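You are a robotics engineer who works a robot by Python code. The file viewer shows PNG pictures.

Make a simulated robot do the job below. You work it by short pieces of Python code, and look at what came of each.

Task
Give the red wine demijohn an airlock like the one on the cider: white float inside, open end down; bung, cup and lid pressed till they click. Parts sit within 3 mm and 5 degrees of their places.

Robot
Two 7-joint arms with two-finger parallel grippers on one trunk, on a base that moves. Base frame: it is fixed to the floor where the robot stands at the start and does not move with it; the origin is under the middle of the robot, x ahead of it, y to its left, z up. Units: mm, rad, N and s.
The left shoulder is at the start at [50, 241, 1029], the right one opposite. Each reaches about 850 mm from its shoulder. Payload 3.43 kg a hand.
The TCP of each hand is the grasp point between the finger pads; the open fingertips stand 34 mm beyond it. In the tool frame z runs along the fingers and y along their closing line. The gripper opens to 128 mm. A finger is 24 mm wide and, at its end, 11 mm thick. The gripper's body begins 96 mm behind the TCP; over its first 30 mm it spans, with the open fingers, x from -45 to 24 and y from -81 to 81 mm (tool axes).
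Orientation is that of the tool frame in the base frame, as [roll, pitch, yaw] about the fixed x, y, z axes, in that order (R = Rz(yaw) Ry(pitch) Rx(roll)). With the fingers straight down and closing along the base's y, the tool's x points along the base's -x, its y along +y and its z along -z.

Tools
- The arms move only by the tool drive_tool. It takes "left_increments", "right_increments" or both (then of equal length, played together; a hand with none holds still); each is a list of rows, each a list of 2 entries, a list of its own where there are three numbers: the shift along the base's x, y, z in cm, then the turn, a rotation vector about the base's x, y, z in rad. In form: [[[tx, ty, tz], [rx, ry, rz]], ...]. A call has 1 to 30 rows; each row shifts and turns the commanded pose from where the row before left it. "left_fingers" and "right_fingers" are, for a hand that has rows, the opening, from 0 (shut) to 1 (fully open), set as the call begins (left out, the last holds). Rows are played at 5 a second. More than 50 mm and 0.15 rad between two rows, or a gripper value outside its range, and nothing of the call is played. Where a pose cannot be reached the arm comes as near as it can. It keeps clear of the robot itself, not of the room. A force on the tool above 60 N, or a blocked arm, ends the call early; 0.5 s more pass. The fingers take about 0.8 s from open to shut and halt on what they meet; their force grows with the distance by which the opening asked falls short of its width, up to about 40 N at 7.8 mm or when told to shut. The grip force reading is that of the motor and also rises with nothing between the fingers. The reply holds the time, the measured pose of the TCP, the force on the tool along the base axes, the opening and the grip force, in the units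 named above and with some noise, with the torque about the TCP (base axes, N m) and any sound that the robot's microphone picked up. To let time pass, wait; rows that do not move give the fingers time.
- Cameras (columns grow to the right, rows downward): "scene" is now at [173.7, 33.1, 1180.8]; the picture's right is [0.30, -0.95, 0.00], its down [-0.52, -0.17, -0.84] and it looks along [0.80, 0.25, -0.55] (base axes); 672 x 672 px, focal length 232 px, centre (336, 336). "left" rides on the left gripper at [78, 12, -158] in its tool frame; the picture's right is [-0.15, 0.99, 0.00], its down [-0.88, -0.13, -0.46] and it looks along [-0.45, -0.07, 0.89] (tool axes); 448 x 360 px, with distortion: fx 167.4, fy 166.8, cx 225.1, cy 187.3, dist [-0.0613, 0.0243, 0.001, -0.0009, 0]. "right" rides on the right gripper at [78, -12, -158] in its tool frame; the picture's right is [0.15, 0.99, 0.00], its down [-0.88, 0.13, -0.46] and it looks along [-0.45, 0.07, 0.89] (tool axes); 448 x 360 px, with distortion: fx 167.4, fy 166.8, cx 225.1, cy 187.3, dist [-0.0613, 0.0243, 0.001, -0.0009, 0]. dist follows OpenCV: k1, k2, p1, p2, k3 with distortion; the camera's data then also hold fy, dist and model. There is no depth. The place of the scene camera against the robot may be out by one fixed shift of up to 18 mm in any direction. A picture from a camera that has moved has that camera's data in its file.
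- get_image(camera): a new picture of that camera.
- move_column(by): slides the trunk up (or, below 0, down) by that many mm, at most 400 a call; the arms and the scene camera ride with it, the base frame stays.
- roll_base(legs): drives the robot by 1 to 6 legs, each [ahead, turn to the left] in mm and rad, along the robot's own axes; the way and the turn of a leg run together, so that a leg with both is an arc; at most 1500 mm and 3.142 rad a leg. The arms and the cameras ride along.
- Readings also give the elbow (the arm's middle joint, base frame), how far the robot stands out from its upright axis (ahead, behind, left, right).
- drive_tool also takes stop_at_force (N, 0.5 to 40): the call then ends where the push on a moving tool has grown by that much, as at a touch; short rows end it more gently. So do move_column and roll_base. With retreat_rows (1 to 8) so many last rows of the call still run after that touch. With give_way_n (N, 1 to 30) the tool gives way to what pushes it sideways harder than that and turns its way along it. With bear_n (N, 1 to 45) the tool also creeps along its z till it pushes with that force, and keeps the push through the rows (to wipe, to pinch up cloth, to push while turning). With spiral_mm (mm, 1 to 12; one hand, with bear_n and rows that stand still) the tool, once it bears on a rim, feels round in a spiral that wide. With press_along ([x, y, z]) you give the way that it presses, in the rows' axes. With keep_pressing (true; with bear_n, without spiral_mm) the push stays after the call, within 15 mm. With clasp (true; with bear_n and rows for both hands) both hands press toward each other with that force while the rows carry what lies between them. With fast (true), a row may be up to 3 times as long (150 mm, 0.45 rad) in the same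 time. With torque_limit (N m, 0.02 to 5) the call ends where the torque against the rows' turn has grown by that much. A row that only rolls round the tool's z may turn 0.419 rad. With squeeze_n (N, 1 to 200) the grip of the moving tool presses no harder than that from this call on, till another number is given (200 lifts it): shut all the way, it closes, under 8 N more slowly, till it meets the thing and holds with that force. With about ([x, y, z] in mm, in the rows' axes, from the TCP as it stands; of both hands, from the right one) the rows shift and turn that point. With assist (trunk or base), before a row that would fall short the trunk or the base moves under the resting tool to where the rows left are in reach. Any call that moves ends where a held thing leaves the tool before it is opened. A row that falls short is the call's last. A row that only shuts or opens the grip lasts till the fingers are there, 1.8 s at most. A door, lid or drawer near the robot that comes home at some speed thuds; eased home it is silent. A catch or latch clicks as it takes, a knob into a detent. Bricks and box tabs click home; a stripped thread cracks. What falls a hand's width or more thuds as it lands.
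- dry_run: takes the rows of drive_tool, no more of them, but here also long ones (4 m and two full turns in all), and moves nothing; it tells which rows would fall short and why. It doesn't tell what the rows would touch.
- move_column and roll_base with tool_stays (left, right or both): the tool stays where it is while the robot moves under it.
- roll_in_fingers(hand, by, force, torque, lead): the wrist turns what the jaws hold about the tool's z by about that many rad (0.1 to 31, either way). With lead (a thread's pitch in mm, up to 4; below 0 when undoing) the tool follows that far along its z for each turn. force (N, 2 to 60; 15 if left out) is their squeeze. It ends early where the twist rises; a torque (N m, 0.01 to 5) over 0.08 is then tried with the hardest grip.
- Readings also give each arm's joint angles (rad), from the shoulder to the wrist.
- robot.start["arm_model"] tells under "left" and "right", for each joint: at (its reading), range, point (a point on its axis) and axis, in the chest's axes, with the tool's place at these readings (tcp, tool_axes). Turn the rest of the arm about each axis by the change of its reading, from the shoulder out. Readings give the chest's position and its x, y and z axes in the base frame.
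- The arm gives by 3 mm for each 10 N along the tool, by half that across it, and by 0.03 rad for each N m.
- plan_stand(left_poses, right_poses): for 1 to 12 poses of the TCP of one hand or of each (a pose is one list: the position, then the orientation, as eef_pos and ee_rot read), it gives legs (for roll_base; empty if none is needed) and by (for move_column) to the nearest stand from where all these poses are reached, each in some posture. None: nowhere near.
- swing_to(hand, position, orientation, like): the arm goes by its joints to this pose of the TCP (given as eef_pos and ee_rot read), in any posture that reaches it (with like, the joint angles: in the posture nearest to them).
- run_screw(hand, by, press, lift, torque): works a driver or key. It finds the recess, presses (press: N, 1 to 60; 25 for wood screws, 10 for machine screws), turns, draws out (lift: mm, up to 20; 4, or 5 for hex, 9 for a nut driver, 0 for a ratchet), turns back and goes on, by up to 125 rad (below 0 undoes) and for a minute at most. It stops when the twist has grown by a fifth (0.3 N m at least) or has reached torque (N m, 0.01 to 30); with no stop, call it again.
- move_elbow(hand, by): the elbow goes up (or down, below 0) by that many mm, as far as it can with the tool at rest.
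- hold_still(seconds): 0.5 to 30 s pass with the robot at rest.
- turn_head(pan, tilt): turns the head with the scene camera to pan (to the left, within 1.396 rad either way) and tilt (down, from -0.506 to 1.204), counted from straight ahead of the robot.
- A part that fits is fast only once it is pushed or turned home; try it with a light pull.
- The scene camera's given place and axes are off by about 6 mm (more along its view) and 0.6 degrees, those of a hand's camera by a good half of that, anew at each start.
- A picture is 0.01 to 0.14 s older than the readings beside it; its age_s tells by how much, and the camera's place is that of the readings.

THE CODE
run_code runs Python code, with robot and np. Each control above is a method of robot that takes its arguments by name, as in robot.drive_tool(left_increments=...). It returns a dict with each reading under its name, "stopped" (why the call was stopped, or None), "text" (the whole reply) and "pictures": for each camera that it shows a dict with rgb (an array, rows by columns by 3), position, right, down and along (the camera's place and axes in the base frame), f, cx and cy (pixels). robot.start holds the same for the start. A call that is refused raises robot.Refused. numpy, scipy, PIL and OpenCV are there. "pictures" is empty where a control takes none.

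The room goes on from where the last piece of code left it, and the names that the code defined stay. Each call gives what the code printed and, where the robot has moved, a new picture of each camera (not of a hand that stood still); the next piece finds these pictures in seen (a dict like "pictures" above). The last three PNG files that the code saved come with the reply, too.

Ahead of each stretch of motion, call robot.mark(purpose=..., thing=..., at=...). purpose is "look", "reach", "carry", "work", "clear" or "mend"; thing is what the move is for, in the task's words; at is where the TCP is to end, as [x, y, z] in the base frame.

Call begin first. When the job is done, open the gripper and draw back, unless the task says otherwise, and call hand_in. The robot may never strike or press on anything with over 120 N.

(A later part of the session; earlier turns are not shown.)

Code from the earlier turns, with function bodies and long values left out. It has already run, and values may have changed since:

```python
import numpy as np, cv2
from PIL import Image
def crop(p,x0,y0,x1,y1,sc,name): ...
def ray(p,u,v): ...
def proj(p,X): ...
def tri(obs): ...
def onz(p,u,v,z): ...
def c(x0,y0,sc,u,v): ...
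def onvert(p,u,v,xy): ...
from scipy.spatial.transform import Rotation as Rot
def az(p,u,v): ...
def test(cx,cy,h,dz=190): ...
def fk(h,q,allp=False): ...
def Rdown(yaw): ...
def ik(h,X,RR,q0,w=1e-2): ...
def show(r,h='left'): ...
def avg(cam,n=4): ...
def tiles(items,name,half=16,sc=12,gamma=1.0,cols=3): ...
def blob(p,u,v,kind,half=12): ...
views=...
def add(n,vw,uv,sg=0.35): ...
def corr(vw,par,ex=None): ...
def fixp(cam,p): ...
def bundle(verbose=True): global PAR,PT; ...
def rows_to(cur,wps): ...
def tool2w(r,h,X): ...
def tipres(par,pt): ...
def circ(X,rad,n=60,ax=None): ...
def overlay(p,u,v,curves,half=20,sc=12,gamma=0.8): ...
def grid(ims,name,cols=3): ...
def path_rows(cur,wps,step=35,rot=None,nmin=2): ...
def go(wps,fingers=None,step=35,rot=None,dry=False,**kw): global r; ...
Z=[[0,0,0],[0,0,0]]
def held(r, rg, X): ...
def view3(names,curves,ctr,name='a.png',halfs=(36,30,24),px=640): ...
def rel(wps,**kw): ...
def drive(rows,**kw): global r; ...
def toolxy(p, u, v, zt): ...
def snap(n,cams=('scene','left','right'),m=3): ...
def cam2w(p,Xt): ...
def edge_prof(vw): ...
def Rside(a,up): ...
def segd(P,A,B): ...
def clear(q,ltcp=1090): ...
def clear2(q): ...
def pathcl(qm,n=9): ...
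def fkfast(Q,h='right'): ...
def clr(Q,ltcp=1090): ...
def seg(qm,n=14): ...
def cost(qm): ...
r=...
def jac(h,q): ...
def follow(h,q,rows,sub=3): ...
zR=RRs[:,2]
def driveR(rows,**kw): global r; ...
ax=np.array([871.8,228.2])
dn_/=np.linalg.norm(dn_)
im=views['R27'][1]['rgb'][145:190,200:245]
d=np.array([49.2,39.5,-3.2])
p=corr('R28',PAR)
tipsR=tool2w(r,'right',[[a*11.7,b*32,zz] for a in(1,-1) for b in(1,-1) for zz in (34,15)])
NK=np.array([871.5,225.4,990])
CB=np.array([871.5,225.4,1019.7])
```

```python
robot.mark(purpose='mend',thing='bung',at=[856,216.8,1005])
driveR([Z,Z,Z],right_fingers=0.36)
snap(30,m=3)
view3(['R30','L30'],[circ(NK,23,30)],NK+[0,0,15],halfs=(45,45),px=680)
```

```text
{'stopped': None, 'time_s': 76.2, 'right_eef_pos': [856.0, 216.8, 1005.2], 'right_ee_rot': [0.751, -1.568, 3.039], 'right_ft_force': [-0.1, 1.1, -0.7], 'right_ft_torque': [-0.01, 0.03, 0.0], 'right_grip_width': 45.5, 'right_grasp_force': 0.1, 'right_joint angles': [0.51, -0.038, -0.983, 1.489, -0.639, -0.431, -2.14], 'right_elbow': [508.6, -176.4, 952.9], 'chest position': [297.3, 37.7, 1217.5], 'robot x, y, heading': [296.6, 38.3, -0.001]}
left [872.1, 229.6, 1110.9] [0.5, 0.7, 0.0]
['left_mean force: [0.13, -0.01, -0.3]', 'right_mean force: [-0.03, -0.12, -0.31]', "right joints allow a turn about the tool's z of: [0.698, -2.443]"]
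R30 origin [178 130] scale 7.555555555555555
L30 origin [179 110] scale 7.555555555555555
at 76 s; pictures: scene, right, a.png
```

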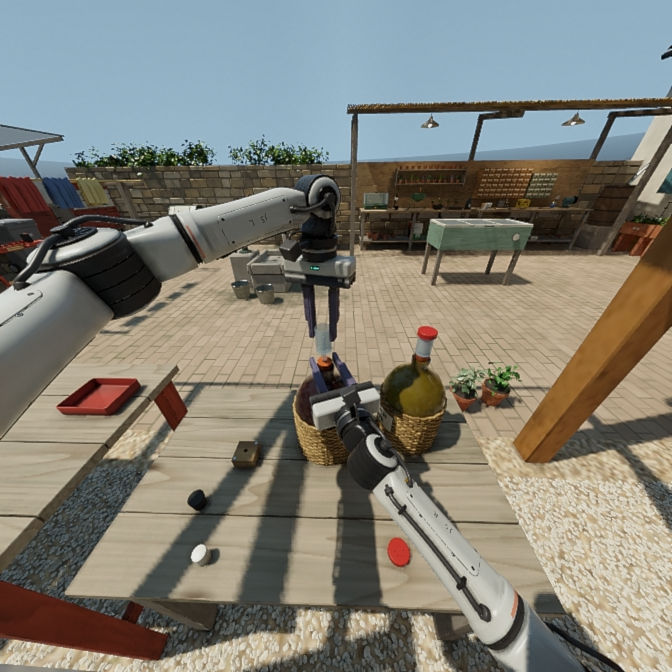

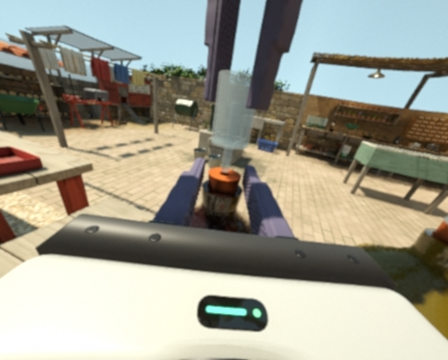

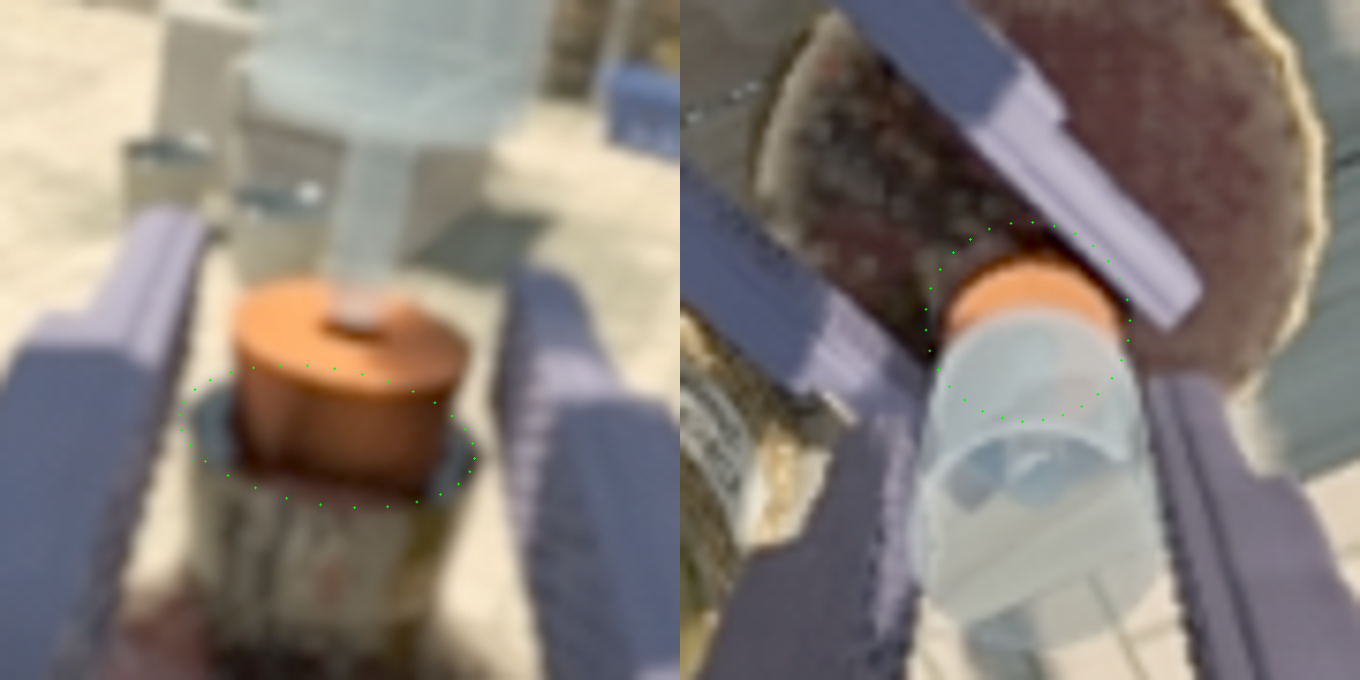

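```python
driveR([[[0,0,0.2],[0,0,0]],Z,Z,Z],right_fingers=0.0)
z0R=r['right_eef_pos'][2]
driveR([[[0,0,-0.2],[0,0,0]]]*5,stop_at_force=18)
snap(31,m=3)
view3(['R31','L31'],[circ(NK,23,30)],NK+[0,0,15],halfs=(45,45),px=680)
```

```text
{'stopped': None, 'time_s': 77.4, 'right_eef_pos': [857.6, 216.1, 1007.8], 'right_ee_rot': [0.838, -1.568, 2.953], 'right_ft_force': [0.1, -0.2, -0.9], 'right_ft_torque': [0.04, 0.0, 0.03], 'right_grip_width': 35.2, 'right_grasp_force': 39.9, 'right_joint angles': [0.517, -0.037, -0.986, 1.496, -0.63, -0.44, -2.143], 'right_elbow': [508.4, -175.2, 952.9], 'chest position': [297.3, 37.7, 1217.5], 'robot x, y, heading': [296.6, 38.3, -0.001]}
left [872.2, 229.7, 1111.0] [1.2, -0.3, 0.0]
['left_mean force: [0.0, 0.06, -0.33]', 'right_mean force: [0.14, 0.24, -0.09]', "right joints allow a turn about the tool's z of: [0.873, -2.443]"]
{'stopped': None, 'time_s': 78.8, 'right_eef_pos': [858.1, 216.2, 1005.5], 'right_ee_rot': [-0.044, -1.548, -2.45], 'right_ft_force': [1.3, -2.1, 11.9], 'right_ft_torque': [0.2, -0.04, -0.09], 'right_grip_width': 35.2, 'right_grasp_force': 40.2, 'right_joint angles': [0.494, -0.052, -0.963, 1.475, -0.682, -0.401, -2.119], 'right_elbow': [503.0, -172.0, 955.7], 'chest position': [297.8, 37.5, 1217.7], 'robot x, y, heading': [296.6, 38.3, -0.001]}
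left [869.9, 228.1, 1110.9] [-0.9, -0.1, -0.1]
["right joints allow a turn about the tool's z of: [0.698, -2.443]", 'heard: snap']
R31 origin [177 131] scale 7.555555555555555
L31 origin [179 110] scale 7.555555555555555
at 79 s; pictures: scene, right, a.png
```

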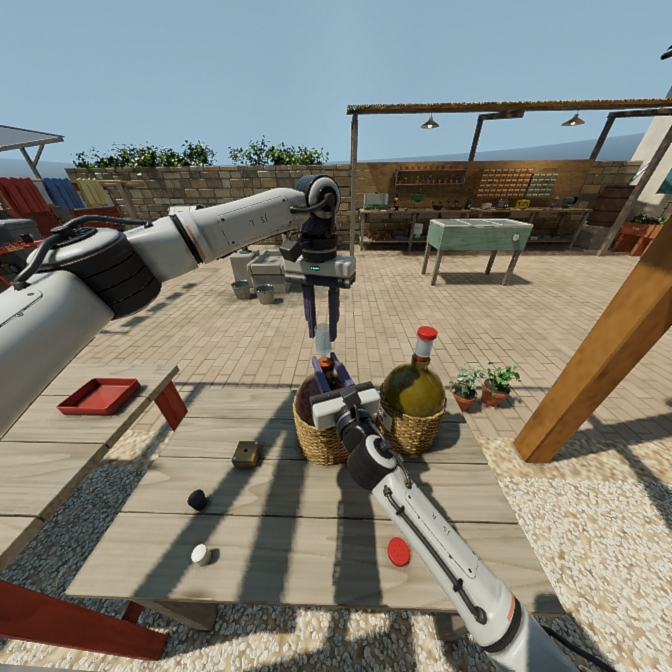

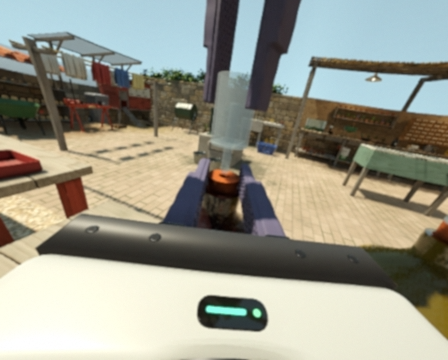

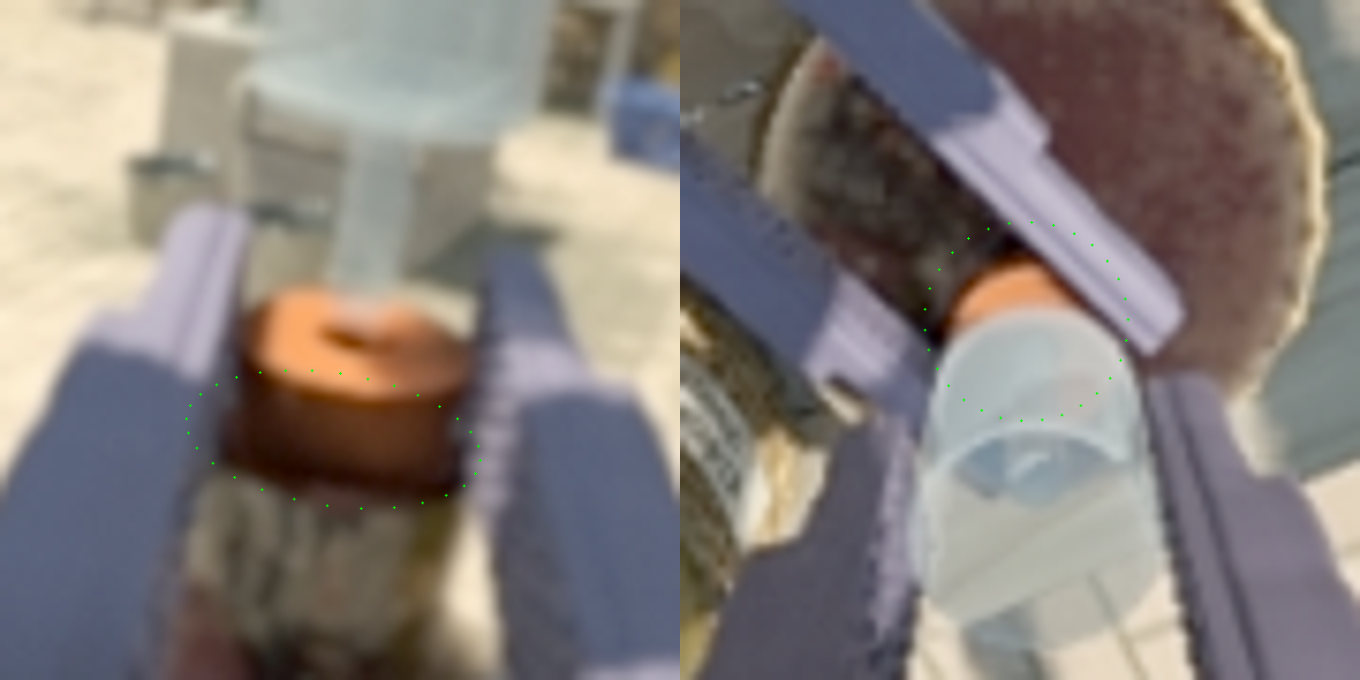

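```python
robot.mark(purpose='clear',thing='bung',at=[790,164.5,1008])
driveR([[[0,0,0.35],[0,0,0]]]*2)
driveR([Z],right_fingers=0.48)
driveR(path_rows([0,0,0],[[-30*zR[0],-30*zR[1],2.5],[-85*zR[0],-85*zR[1],4]],step=22))
snap(32,m=4)
p=corr('L32',PAR);CT=cam2w(p,[0,.55,7]);CB=cam2w(p,[0,.5,69]);ST=cam2w(p,[0,.5,99]);print(CT,CB,ST)
view3(['R32','L32','S32'],[circ(PT['bt'],18,30),circ(CB,19,30),circ(ST,4.5,12)],PT['bt']+[0,0,10],halfs=(26,26,16),px=640)
```

```text
{'stopped': None, 'time_s': 79.5, 'right_eef_pos': [858.2, 216.2, 1005.7], 'right_ee_rot': [-0.036, -1.561, -2.456], 'right_ft_force': [0.8, -1.3, 2.6], 'right_ft_torque': [0.11, -0.08, -0.1], 'right_grip_width': 35.2, 'right_grasp_force': 39.9, 'right_joint angles': [0.51, -0.04, -0.979, 1.487, -0.649, -0.428, -2.129], 'right_elbow': [508.0, -175.8, 956.3], 'chest position': [297.4, 37.7, 1218.3], 'robot x, y, heading': [296.6, 38.3, -0.001]}
left [870.3, 228.0, 1110.7] [0.6, 0.3, 0.2]
["right joints allow a turn about the tool's z of: [0.698, -2.443]"]
{'stopped': None, 'time_s': 80.1, 'right_eef_pos': [857.3, 216.0, 1005.3], 'right_ee_rot': [2.127, -1.569, 1.665], 'right_ft_force': [0.9, -0.1, 0.3], 'right_ft_torque': [0.04, 0.02, -0.02], 'right_grip_width': 61.0, 'right_grasp_force': 0.1, 'right_joint angles': [0.513, -0.037, -0.988, 1.491, -0.637, -0.44, -2.136], 'right_elbow': [507.3, -175.7, 952.8], 'chest position': [297.5, 37.7, 1218.4], 'robot x, y, heading': [296.6, 38.3, -0.001]}
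left [870.5, 227.9, 1111.0] [0.9, 0.9, 0.6]
['left_mean force: [-0.22, -0.08, 0.07]', 'right_mean force: [0.49, -0.1, 1.09]', "right joints allow a turn about the tool's z of: [0.698, -2.443]"]
{'stopped': None, 'time_s': 81.4, 'right_eef_pos': [789.7, 164.9, 1008.3], 'right_ee_rot': [2.51, -1.569, 1.281], 'right_ft_force': [0.9, 0.5, -0.5], 'right_ft_torque': [0.02, -0.04, -0.04], 'right_grip_width': 61.0, 'right_grasp_force': 0.1, 'right_joint angles': [0.367, 0.159, -1.03, 1.847, -0.609, -0.559, -2.194], 'right_elbow': [465.1, -237.9, 935.3], 'chest position': [297.7, 37.7, 1218.3], 'robot x, y, heading': [296.6, 38.3, -0.001]}
left [870.6, 227.9, 1110.7] [0.8, 0.5, 0.4]
["right joints allow a turn about the tool's z of: [0.698, -2.443]"]
[ 872.63974525  229.0638078  1103.62690495] [ 872.34482986  229.00579692 1041.62761335] [ 872.20212563  229.00192069 1011.62795301]
R32 origin [198 119] scale 12.307692307692308
L32 origin [199 131] scale 12.307692307692308
S32 origin [308 341] scale 20.0
at 81 s; pictures: scene, right, a.png
```

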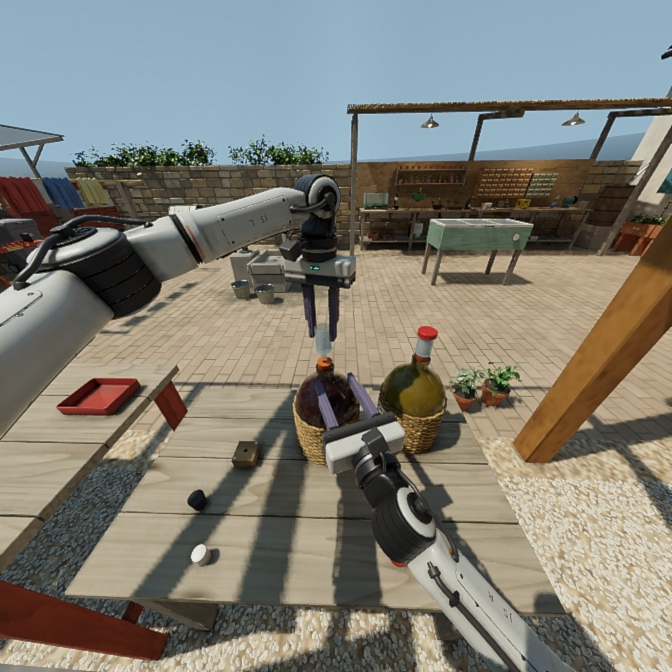

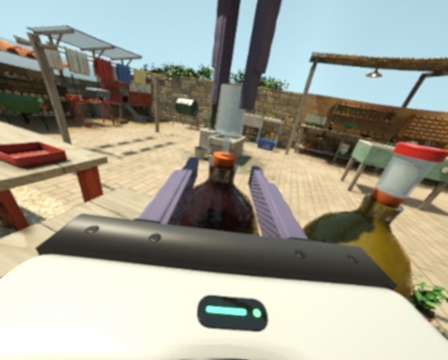

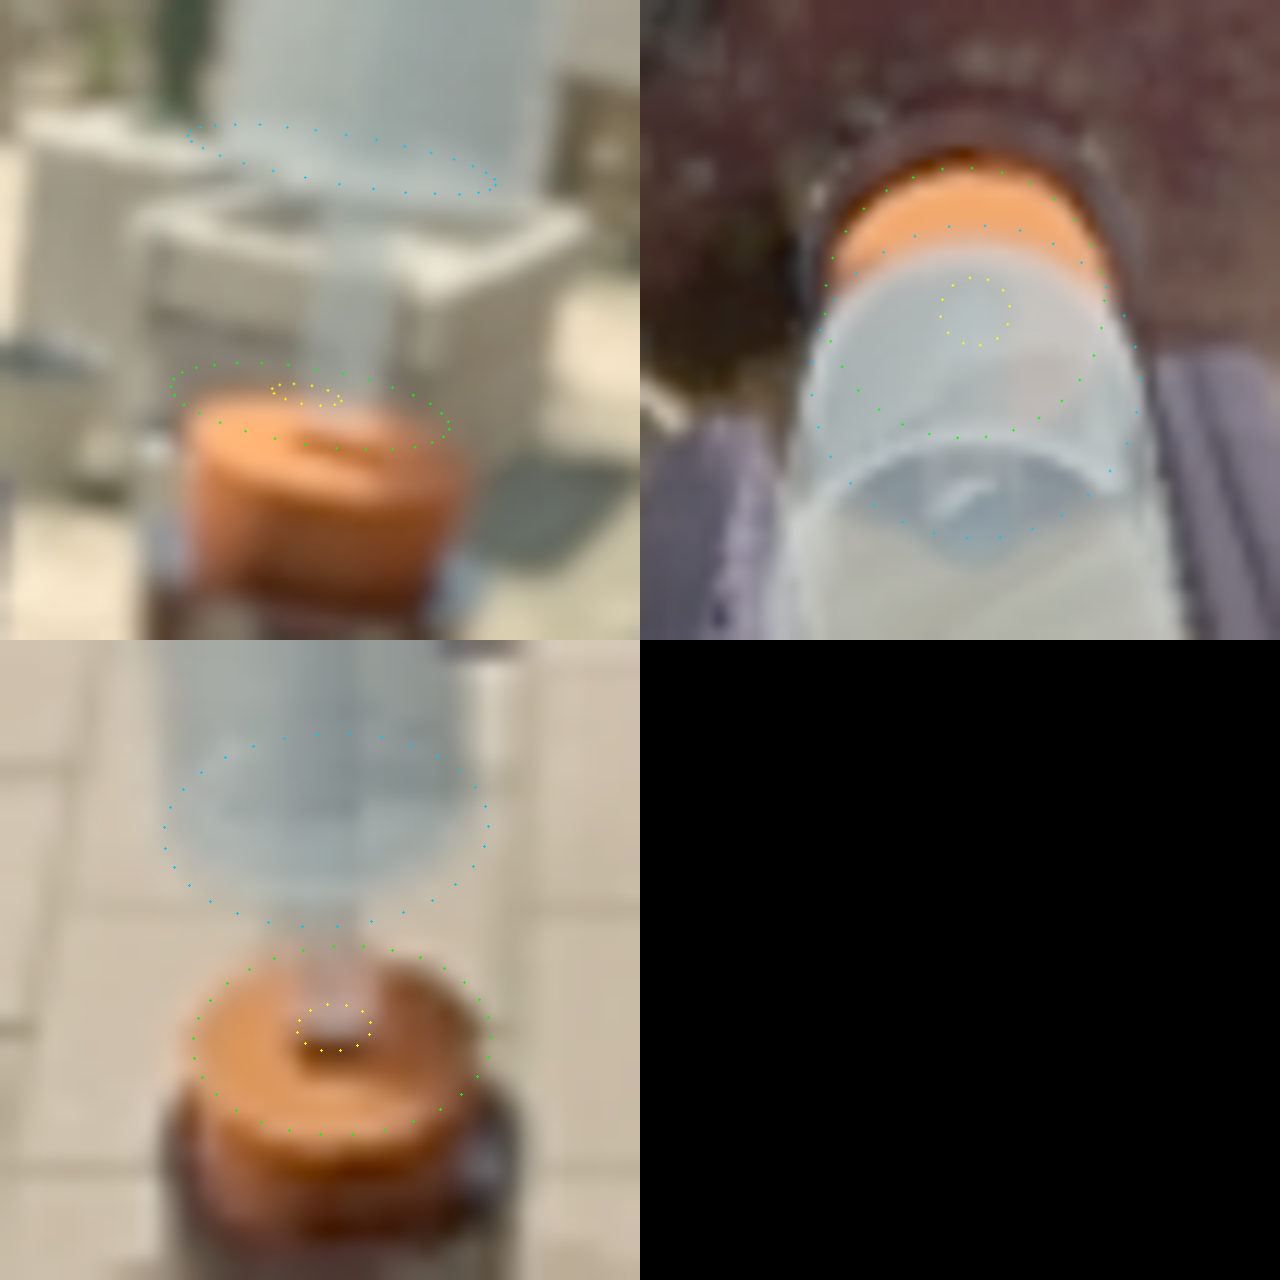

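```python
robot.mark(purpose='work',thing='cup',at=[870.5,227.9,1076])
drive([[[-0.07,-0.01,-0.15],[0,0,0]]]+[[[0,0,-0.3],[0,0,0]]]*4,stop_at_force=4)
if r['stopped'] is None and r['left_ft_force'][2]<3:
    drive([[[0,0,-0.45],[0,0,0]]]*4+[[[0,0.015,-0.3],[0,0,0]]]*4,stop_at_force=20)
snap(33,m=3)
p=corr('L33',PAR);print(cam2w(p,[0,0,0]),edge_prof('S33'))
view3(['R33','L33'],[circ(NK,23,30)],PT['bt']+[0,0,20],halfs=(36,32),px=640)
```

```text
{'stopped': None, 'time_s': 82.7, 'left_eef_pos': [871.0, 229.4, 1095.5], 'left_ee_rot': [3.141, -0.001, 3.137], 'left_ft_force': [-0.3, -0.5, 0.6], 'left_ft_torque': [-0.06, 0.02, 0.01], 'left_grip_width': 36.9, 'left_grasp_force': 40.3, 'left_joint angles': [1.765, 0.459, -1.529, 1.119, -1.466, 1.763, -2.466], 'left_elbow': [633.4, 397.2, 1272.9], 'chest position': [297.6, 37.6, 1218.3], 'robot x, y, heading': [296.6, 38.3, -0.001]}
["left joints allow a turn about the tool's z of: [0.524, -5.411]"]
{'stopped': None, 'time_s': 84.5, 'left_eef_pos': [868.5, 228.8, 1076.1], 'left_ee_rot': [3.141, 0.006, -3.142], 'left_ft_force': [0.5, 0.9, 17.3], 'left_ft_torque': [0.1, 0.04, 0.01], 'left_grip_width': 36.9, 'left_grasp_force': 40.3, 'left_joint angles': [1.728, 0.476, -1.536, 1.155, -1.487, 1.721, -2.452], 'left_elbow': [631.1, 403.5, 1261.4], 'chest position': [295.5, 37.3, 1219.5], 'robot x, y, heading': [296.6, 38.3, -0.001]}
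["left joints allow a turn about the tool's z of: [0.524, -5.411]", 'heard: snap, pop']
[ 872.25017549  228.94212434 1077.40860733] (np.float64(365.77), array([-11.,  -8.,  -2.,   8.,  24.,  36.,  39.,  35.,  30.,  24.,  19.,
        14.]))
R33 origin [190 104] scale 8.88888888888889
L33 origin [192 135] scale 10.0
at 85 s; pictures: scene, right, left, a.png
```

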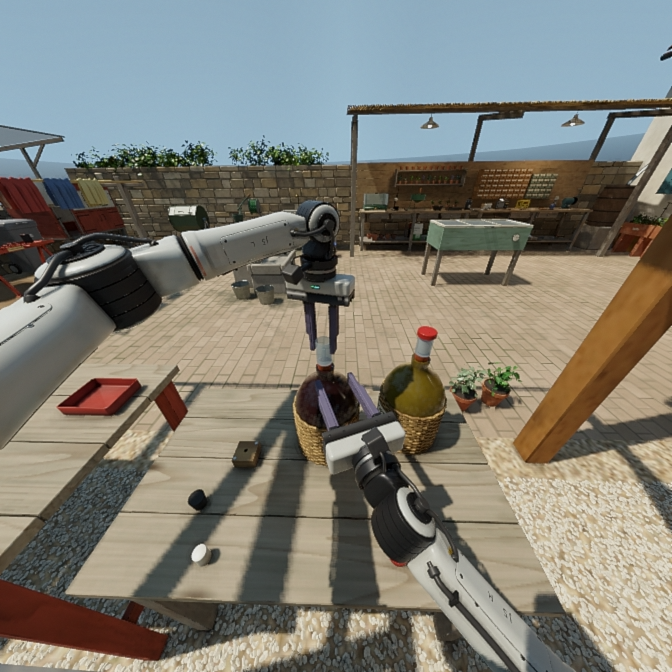

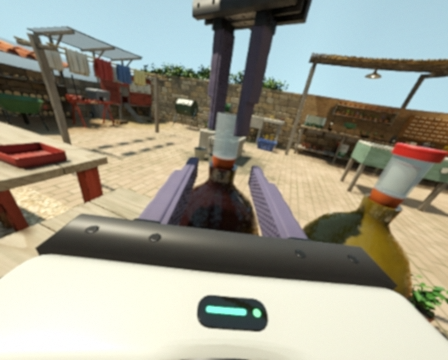

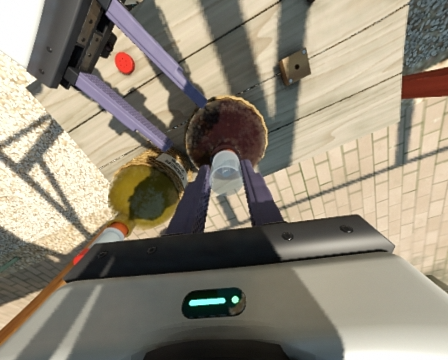

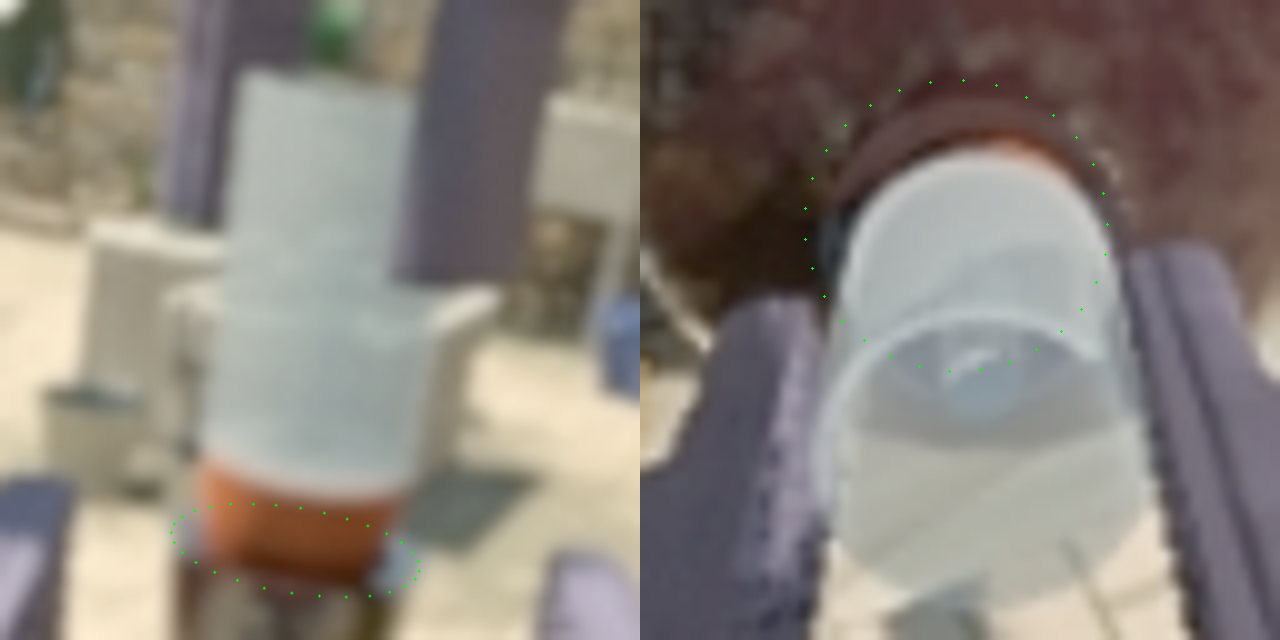

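```python
print(r['text'][-200:])
snap(33,m=8)
ims=[]
for vw in ('R32','R33'):
    a=views[vw][1]['rgb'][140:176,205:241];ims.append(np.array(Image.fromarray((255*(a/255.)**.7).astype(np.uint8)).resize((648,648),Image.BICUBIC)))
    pp=corr(vw,PAR);print(vw,pp['position'],proj(pp,NK))
    a=views[vw][1]['rgb'].astype(float)
    for col in (215,219,223,227): print(col,(a[150:172,col,0]-a[150:172,col,2]).round().astype(int))
for vw in ('S12','S19','S33','S32'):
    a=views[vw][1]['rgb'][350:378,311:339];ims.append(np.array(Image.fromarray((255*(a/255.)**.7).astype(np.uint8)).resize((648,648),Image.BICUBIC)))
    print(vw,proj(corr(vw,PAR),PT['neck']))
grid(ims,'a.png',2)
```

```text
[619.0, 280.0, 428.0, 336.0]
chest position: [295.5, 37.3, 1219.5]
chest axes: [[1.0, -0.0027, 0.0016], [0.0027, 1.0, 0.0005], [-0.0016, -0.0005, 1.0]]
head pan, tilt: [0.309, 0.581]
heard: snap, pop
R32 [ 661.13987378   75.96065366 1082.47347333] [[221.95491751 164.0868904 ]]
215 [ 48  85 124 153 164 160 151 139 130 124 117 109  99  89  77  66  54  43
  34  30  28  28]
219 [ 59 103 146 170 178 178 172 155 130 107  90  81  72  65  56  46  38  33
  29  24  18  16]
223 [ 31  63  99 126 139 148 158 158 141 113  89  75  69  64  59  52  44  37
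  33  30  24  18]
227 [ 17  40  75 108 127 128 132 137 135 119  99  83  74  69  63  57  49  40
  33  29  25  24]
R33 [ 659.34700123   77.05950947 1082.98890851] [[222.79325702 165.02804043]]
215 [  2   2   4  10  21  37  61  88 109 120 122 117 110 102  90  77  62  50
  40  34  31  29]
219 [-2 -2 -2 -2  2  7 18 34 52 68 77 80 77 72 65 55 46 38 32 27 23 19]
223 [-7 -8 -8 -8 -7 -4  3 14 28 44 57 66 70 69 65 60 52 43 36 31 26 20]
227 [-10 -10 -10  -9  -9  -6  -3   6  20  35  49  60  66  67  65  59  51  44
  35  28  23  21]
S12 [[324.81621642 366.34303041]]
S19 [[324.85998703 366.34090255]]
S33 [[324.79499379 366.19378865]]
S32 [[324.73000935 366.02308673]]
at 85 s; pictures: a.png
```

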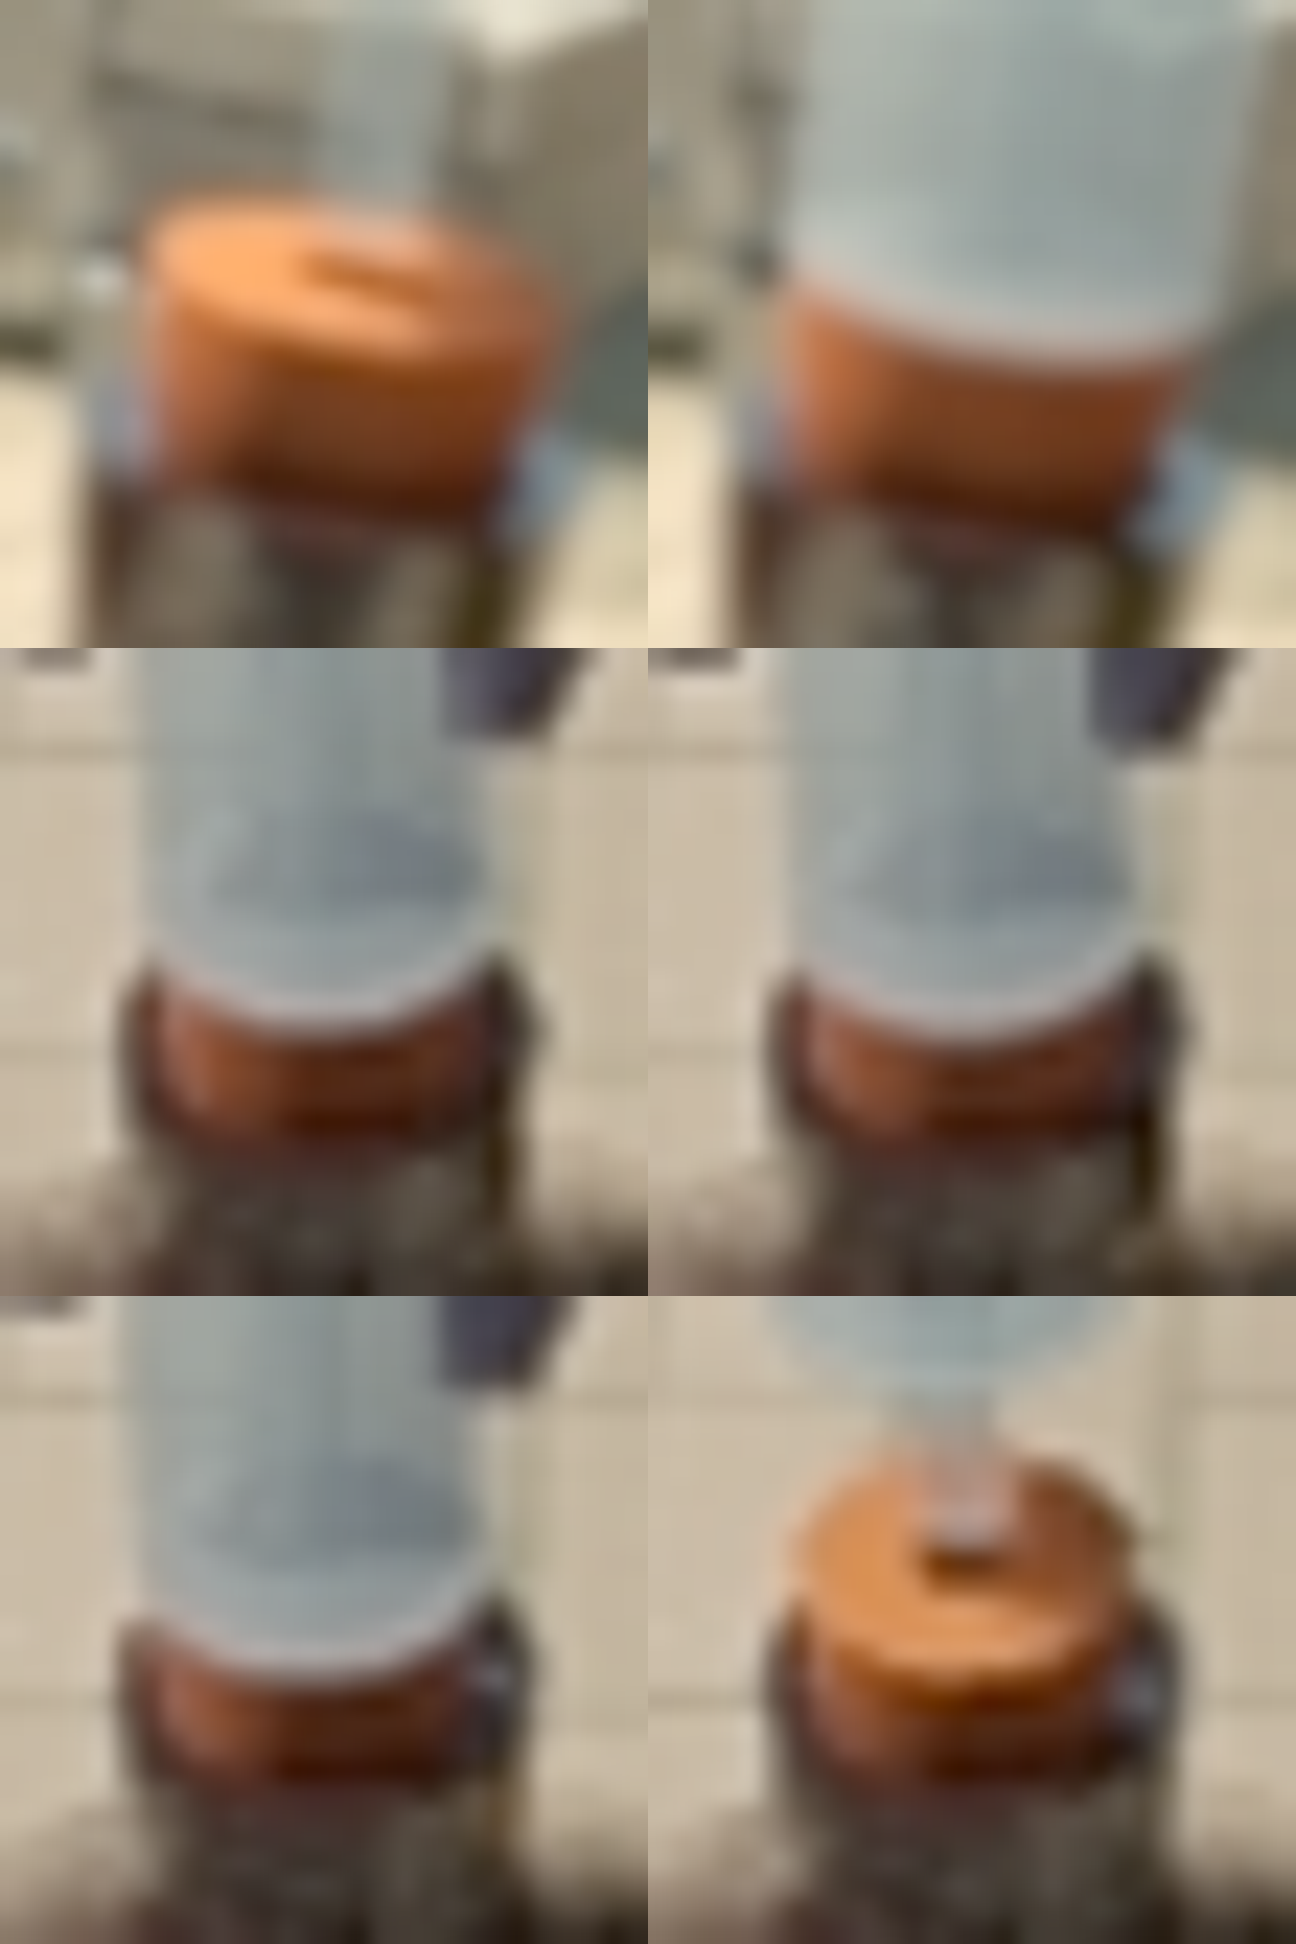

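```python
robot.mark(purpose='mend',thing='cup',at=[870.5,228.2,1080])
drive([[[0,-0.03,0.45],[0,0,0]]]*2+[Z,Z,Z])
drive([[[0,0,0.15],[0,0,0]]]*2+[Z,Z,Z])
snap(34,m=6)
ims=[]
for vw in ('R33','R34'):
    a=views[vw][1]['rgb'][140:176,205:241];ims.append(np.array(Image.fromarray((255*(a/255.)**.7).astype(np.uint8)).resize((648,648),Image.BICUBIC)))
grid(ims,'a.png',2);print(edge_prof('S34'))
```

```text
{'stopped': None, 'time_s': 85.6, 'left_eef_pos': [868.6, 228.6, 1076.1], 'left_ee_rot': [3.139, 0.004, -3.142], 'left_ft_force': [2.7, 0.5, 2.7], 'left_ft_torque': [0.05, -0.1, -0.02], 'left_grip_width': 36.9, 'left_grasp_force': 40.2, 'left_joint angles': [1.731, 0.476, -1.536, 1.159, -1.485, 1.724, -2.449], 'left_elbow': [631.1, 403.5, 1261.4], 'chest position': [297.4, 38.2, 1218.7], 'robot x, y, heading': [296.6, 38.3, -0.001]}
['left_mean force: [1.4, -0.05, 2.66]', 'right_mean force: [0.03, -0.18, 0.23]', "left joints allow a turn about the tool's z of: [0.524, -5.411]"]
{'stopped': None, 'time_s': 86.7, 'left_eef_pos': [869.5, 229.2, 1078.2], 'left_ee_rot': [-3.136, -0.001, 3.137], 'left_ft_force': [0.8, -0.6, -0.7], 'left_ft_torque': [-0.13, -0.11, -0.04], 'left_grip_width': 36.9, 'left_grasp_force': 39.6, 'left_joint angles': [1.733, 0.476, -1.532, 1.152, -1.482, 1.73, -2.456], 'left_elbow': [627.9, 402.8, 1265.7], 'chest position': [297.5, 38.2, 1218.7], 'robot x, y, heading': [296.6, 38.3, -0.001]}
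['left_mean force: [1.0, -0.97, -0.21]', 'right_mean force: [-0.19, -0.25, -0.24]', "left joints allow a turn about the tool's z of: [0.524, -5.411]"]
(np.float64(365.13), array([-9., -3.,  8., 22., 34., 39., 38., 34., 28., 23., 19., 14.]))
at 87 s; pictures: scene, right, a.png
```

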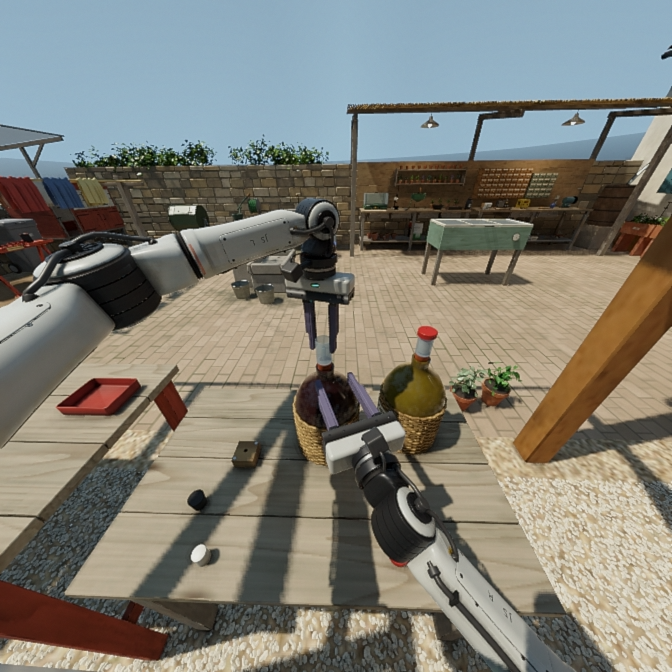

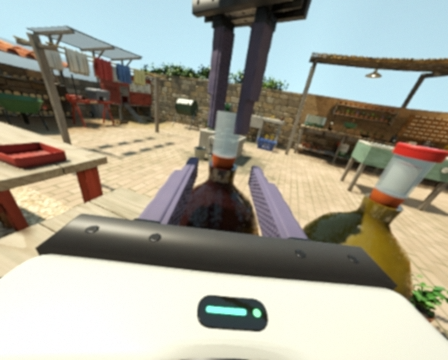

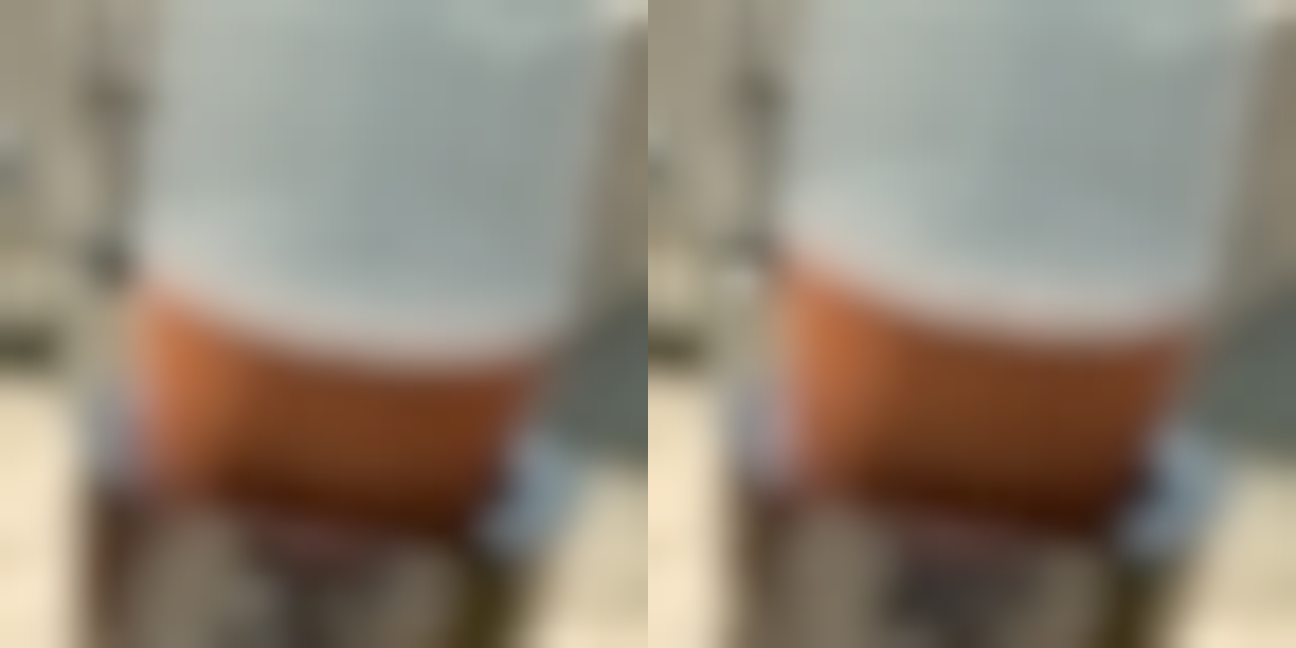

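```python
robot.mark(purpose='mend',thing='bung',at=[857.5,216.2,1005.2])
dR=np.array([857.4,216.2,1005.2])-np.array([789.7,164.9,1008.3])
rowsR=path_rows([0,0,0],[dR*[.3,.3,.7],dR*[.65,.65,1],dR],step=20)
n=len(rowsR);rowsL=[[[0.045,-0.045,0.6],[0,0,0]]]*2+[Z]*(n-2)
driveR(rowsR,left_increments=rowsL);show(r)
snap(35,m=4)
ims=[]
for vw in ('R28','R35'):
    a=views[vw][1]['rgb'][145:215,190:260];ims.append(np.array(Image.fromarray((255*(a/255.)**.7).astype(np.uint8)).resize((630,630),Image.BICUBIC)))
for vw in ('L28','L35'):
    a=views[vw][1]['rgb'][130:200,190:260];ims.append(np.array(Image.fromarray((255*(a/255.)**.7).astype(np.uint8)).resize((630,630),Image.BICUBIC)))
grid(ims,'a.png',2)
```

```text
{'stopped': None, 'time_s': 88.3, 'right_eef_pos': [857.0, 217.1, 1004.6], 'right_ee_rot': [1.696, -1.569, 2.096], 'right_ft_force': [0.2, 0.7, -0.3], 'right_ft_torque': [0.0, 0.0, 0.01], 'right_grip_width': 61.0, 'right_grasp_force': 0.0, 'right_joint angles': [0.506, -0.045, -0.974, 1.489, -0.623, -0.431, -2.162], 'right_elbow': [505.7, -174.6, 954.8], 'chest position': [297.4, 38.3, 1218.6], 'robot x, y, heading': [296.6, 38.3, -0.001]}
left [871.7, 227.6, 1090.0] [-0.1, 0.3, -0.6]
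["left joints allow a turn about the tool's z of: [0.524, -5.411]", "right joints allow a turn about the tool's z of: [0.698, -2.443]"]
{'stopped': None, 'time_s': 88.3, 'left_eef_pos': [871.7, 227.6, 1090.0], 'left_ee_rot': [3.14, -0.004, 3.138], 'left_ft_force': [-0.1, 0.3, -0.6], 'left_ft_torque': [0.03, 0.02, 0.02], 'left_grip_width': 36.9, 'left_grasp_force': 39.8, 'left_joint angles': [1.752, 0.459, -1.527, 1.127, -1.475, 1.754, -2.461], 'left_elbow': [631.2, 398.1, 1270.0], 'chest position': [297.4, 38.3, 1218.6], 'robot x, y, heading': [296.6, 38.3, -0.001]}
at 88 s; pictures: scene, right, left, a.png
```

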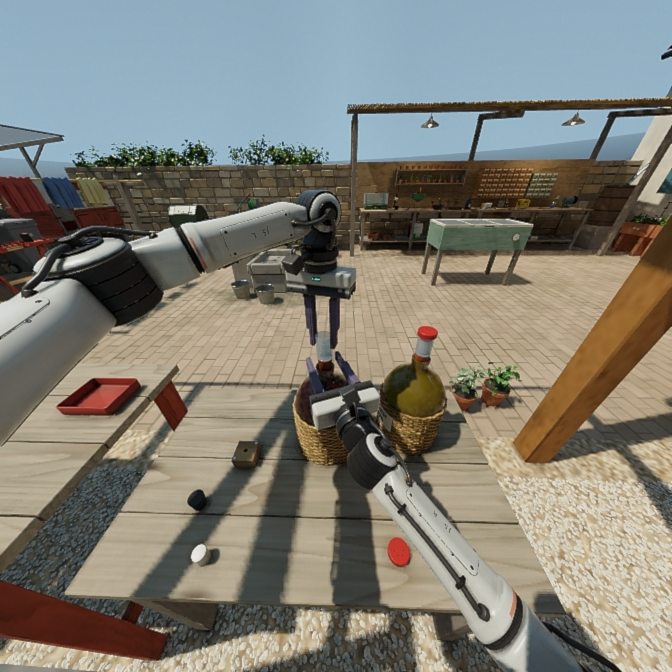

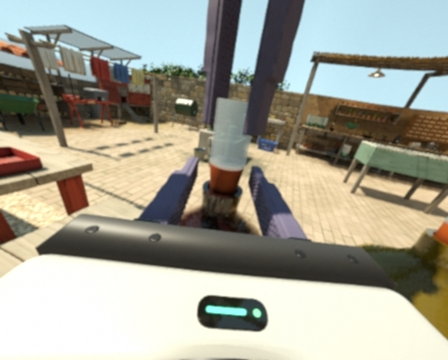

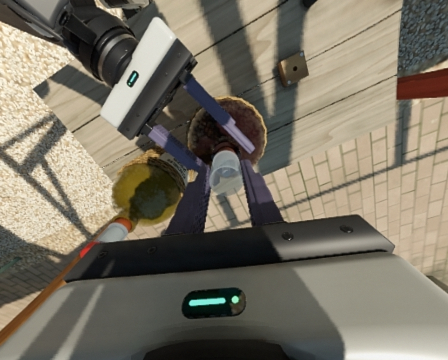

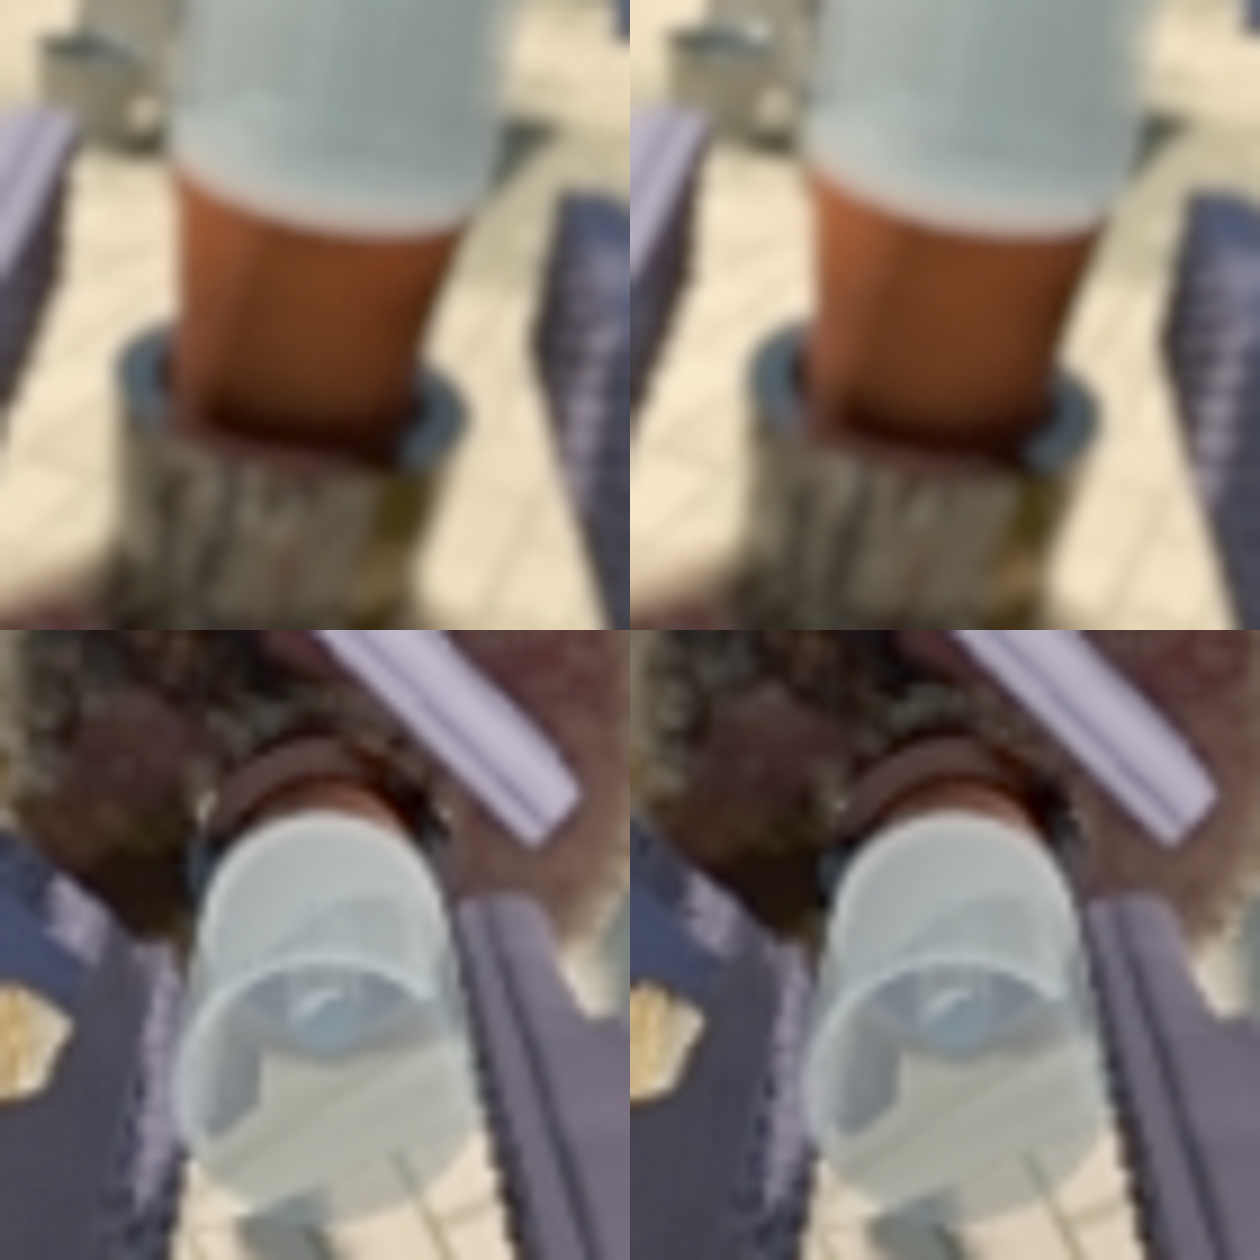

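```python
def heard(): return [l for l in r['text'].split('\n') if l.startswith('heard')]
driveR([Z],right_fingers=0.0)
robot.mark(purpose='mend',thing='cup',at=[871.7,227.6,1111])
done=0
while done<21:
    r=robot.drive_tool(left_increments=[[[0,0,0.2],[0,0,0]]]*2);done+=4
    print(done,r['left_eef_pos'],r['left_ft_force'],r['left_ft_torque'],'R',r['right_ft_force'],r['right_ft_torque'],heard())
    if heard(): break
if done<21: drive([[[0,0,(21-done)/30],[0,0,0]]]*3)
```

```text
{'stopped': None, 'time_s': 89.0, 'right_eef_pos': [858.2, 217.7, 1004.5], 'right_ee_rot': [2.028, -1.568, 1.76], 'right_ft_force': [0.9, -1.0, 0.5], 'right_ft_torque': [0.01, -0.02, -0.02], 'right_grip_width': 34.3, 'right_grasp_force': 39.7, 'right_joint angles': [0.506, -0.047, -0.972, 1.485, -0.627, -0.429, -2.161], 'right_elbow': [503.7, -172.1, 953.9], 'chest position': [297.5, 38.3, 1218.6], 'robot x, y, heading': [296.6, 38.3, -0.001]}
left [871.5, 227.9, 1089.8] [-0.8, 0.1, -0.2]
['left_mean force: [-0.24, 0.39, -0.58]', 'right_mean force: [0.17, -0.26, 0.2]', "right joints allow a turn about the tool's z of: [0.698, -2.443]"]
4 [870.2, 228.0, 1092.8] [-1.1, 1.7, -4.3] [0.13, 0.0, 0.03] R [0.5, -1.6, 3.7] [0.07, 0.02, -0.04] []
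8 [870.6, 227.1, 1096.5] [-1.2, 2.5, -8.2] [0.17, -0.05, 0.03] R [0.3, -1.8, 7.3] [0.11, 0.01, -0.04] []
12 [869.9, 226.8, 1102.5] [-0.9, 1.7, -1.3] [0.1, 0.07, -0.01] R [0.7, -1.1, 1.5] [0.04, 0.0, -0.05] ['heard: pop']
{'stopped': None, 'time_s': 92.2, 'left_eef_pos': [871.5, 227.1, 1111.2], 'left_ee_rot': [3.136, -0.006, 3.14], 'left_ft_force': [-0.4, 1.9, -1.5], 'left_ft_torque': [0.1, 0.1, -0.02], 'left_grip_width': 36.9, 'left_grasp_force': 39.6, 'left_joint angles': [1.785, 0.44, -1.518, 1.091, -1.464, 1.794, -2.473], 'left_elbow': [632.6, 392.2, 1281.6], 'chest position': [297.5, 38.3, 1218.6], 'robot x, y, heading': [296.6, 38.3, -0.001]}
["left joints allow a turn about the tool's z of: [0.524, -5.411]"]
at 92 s; pictures: scene, right, left
```

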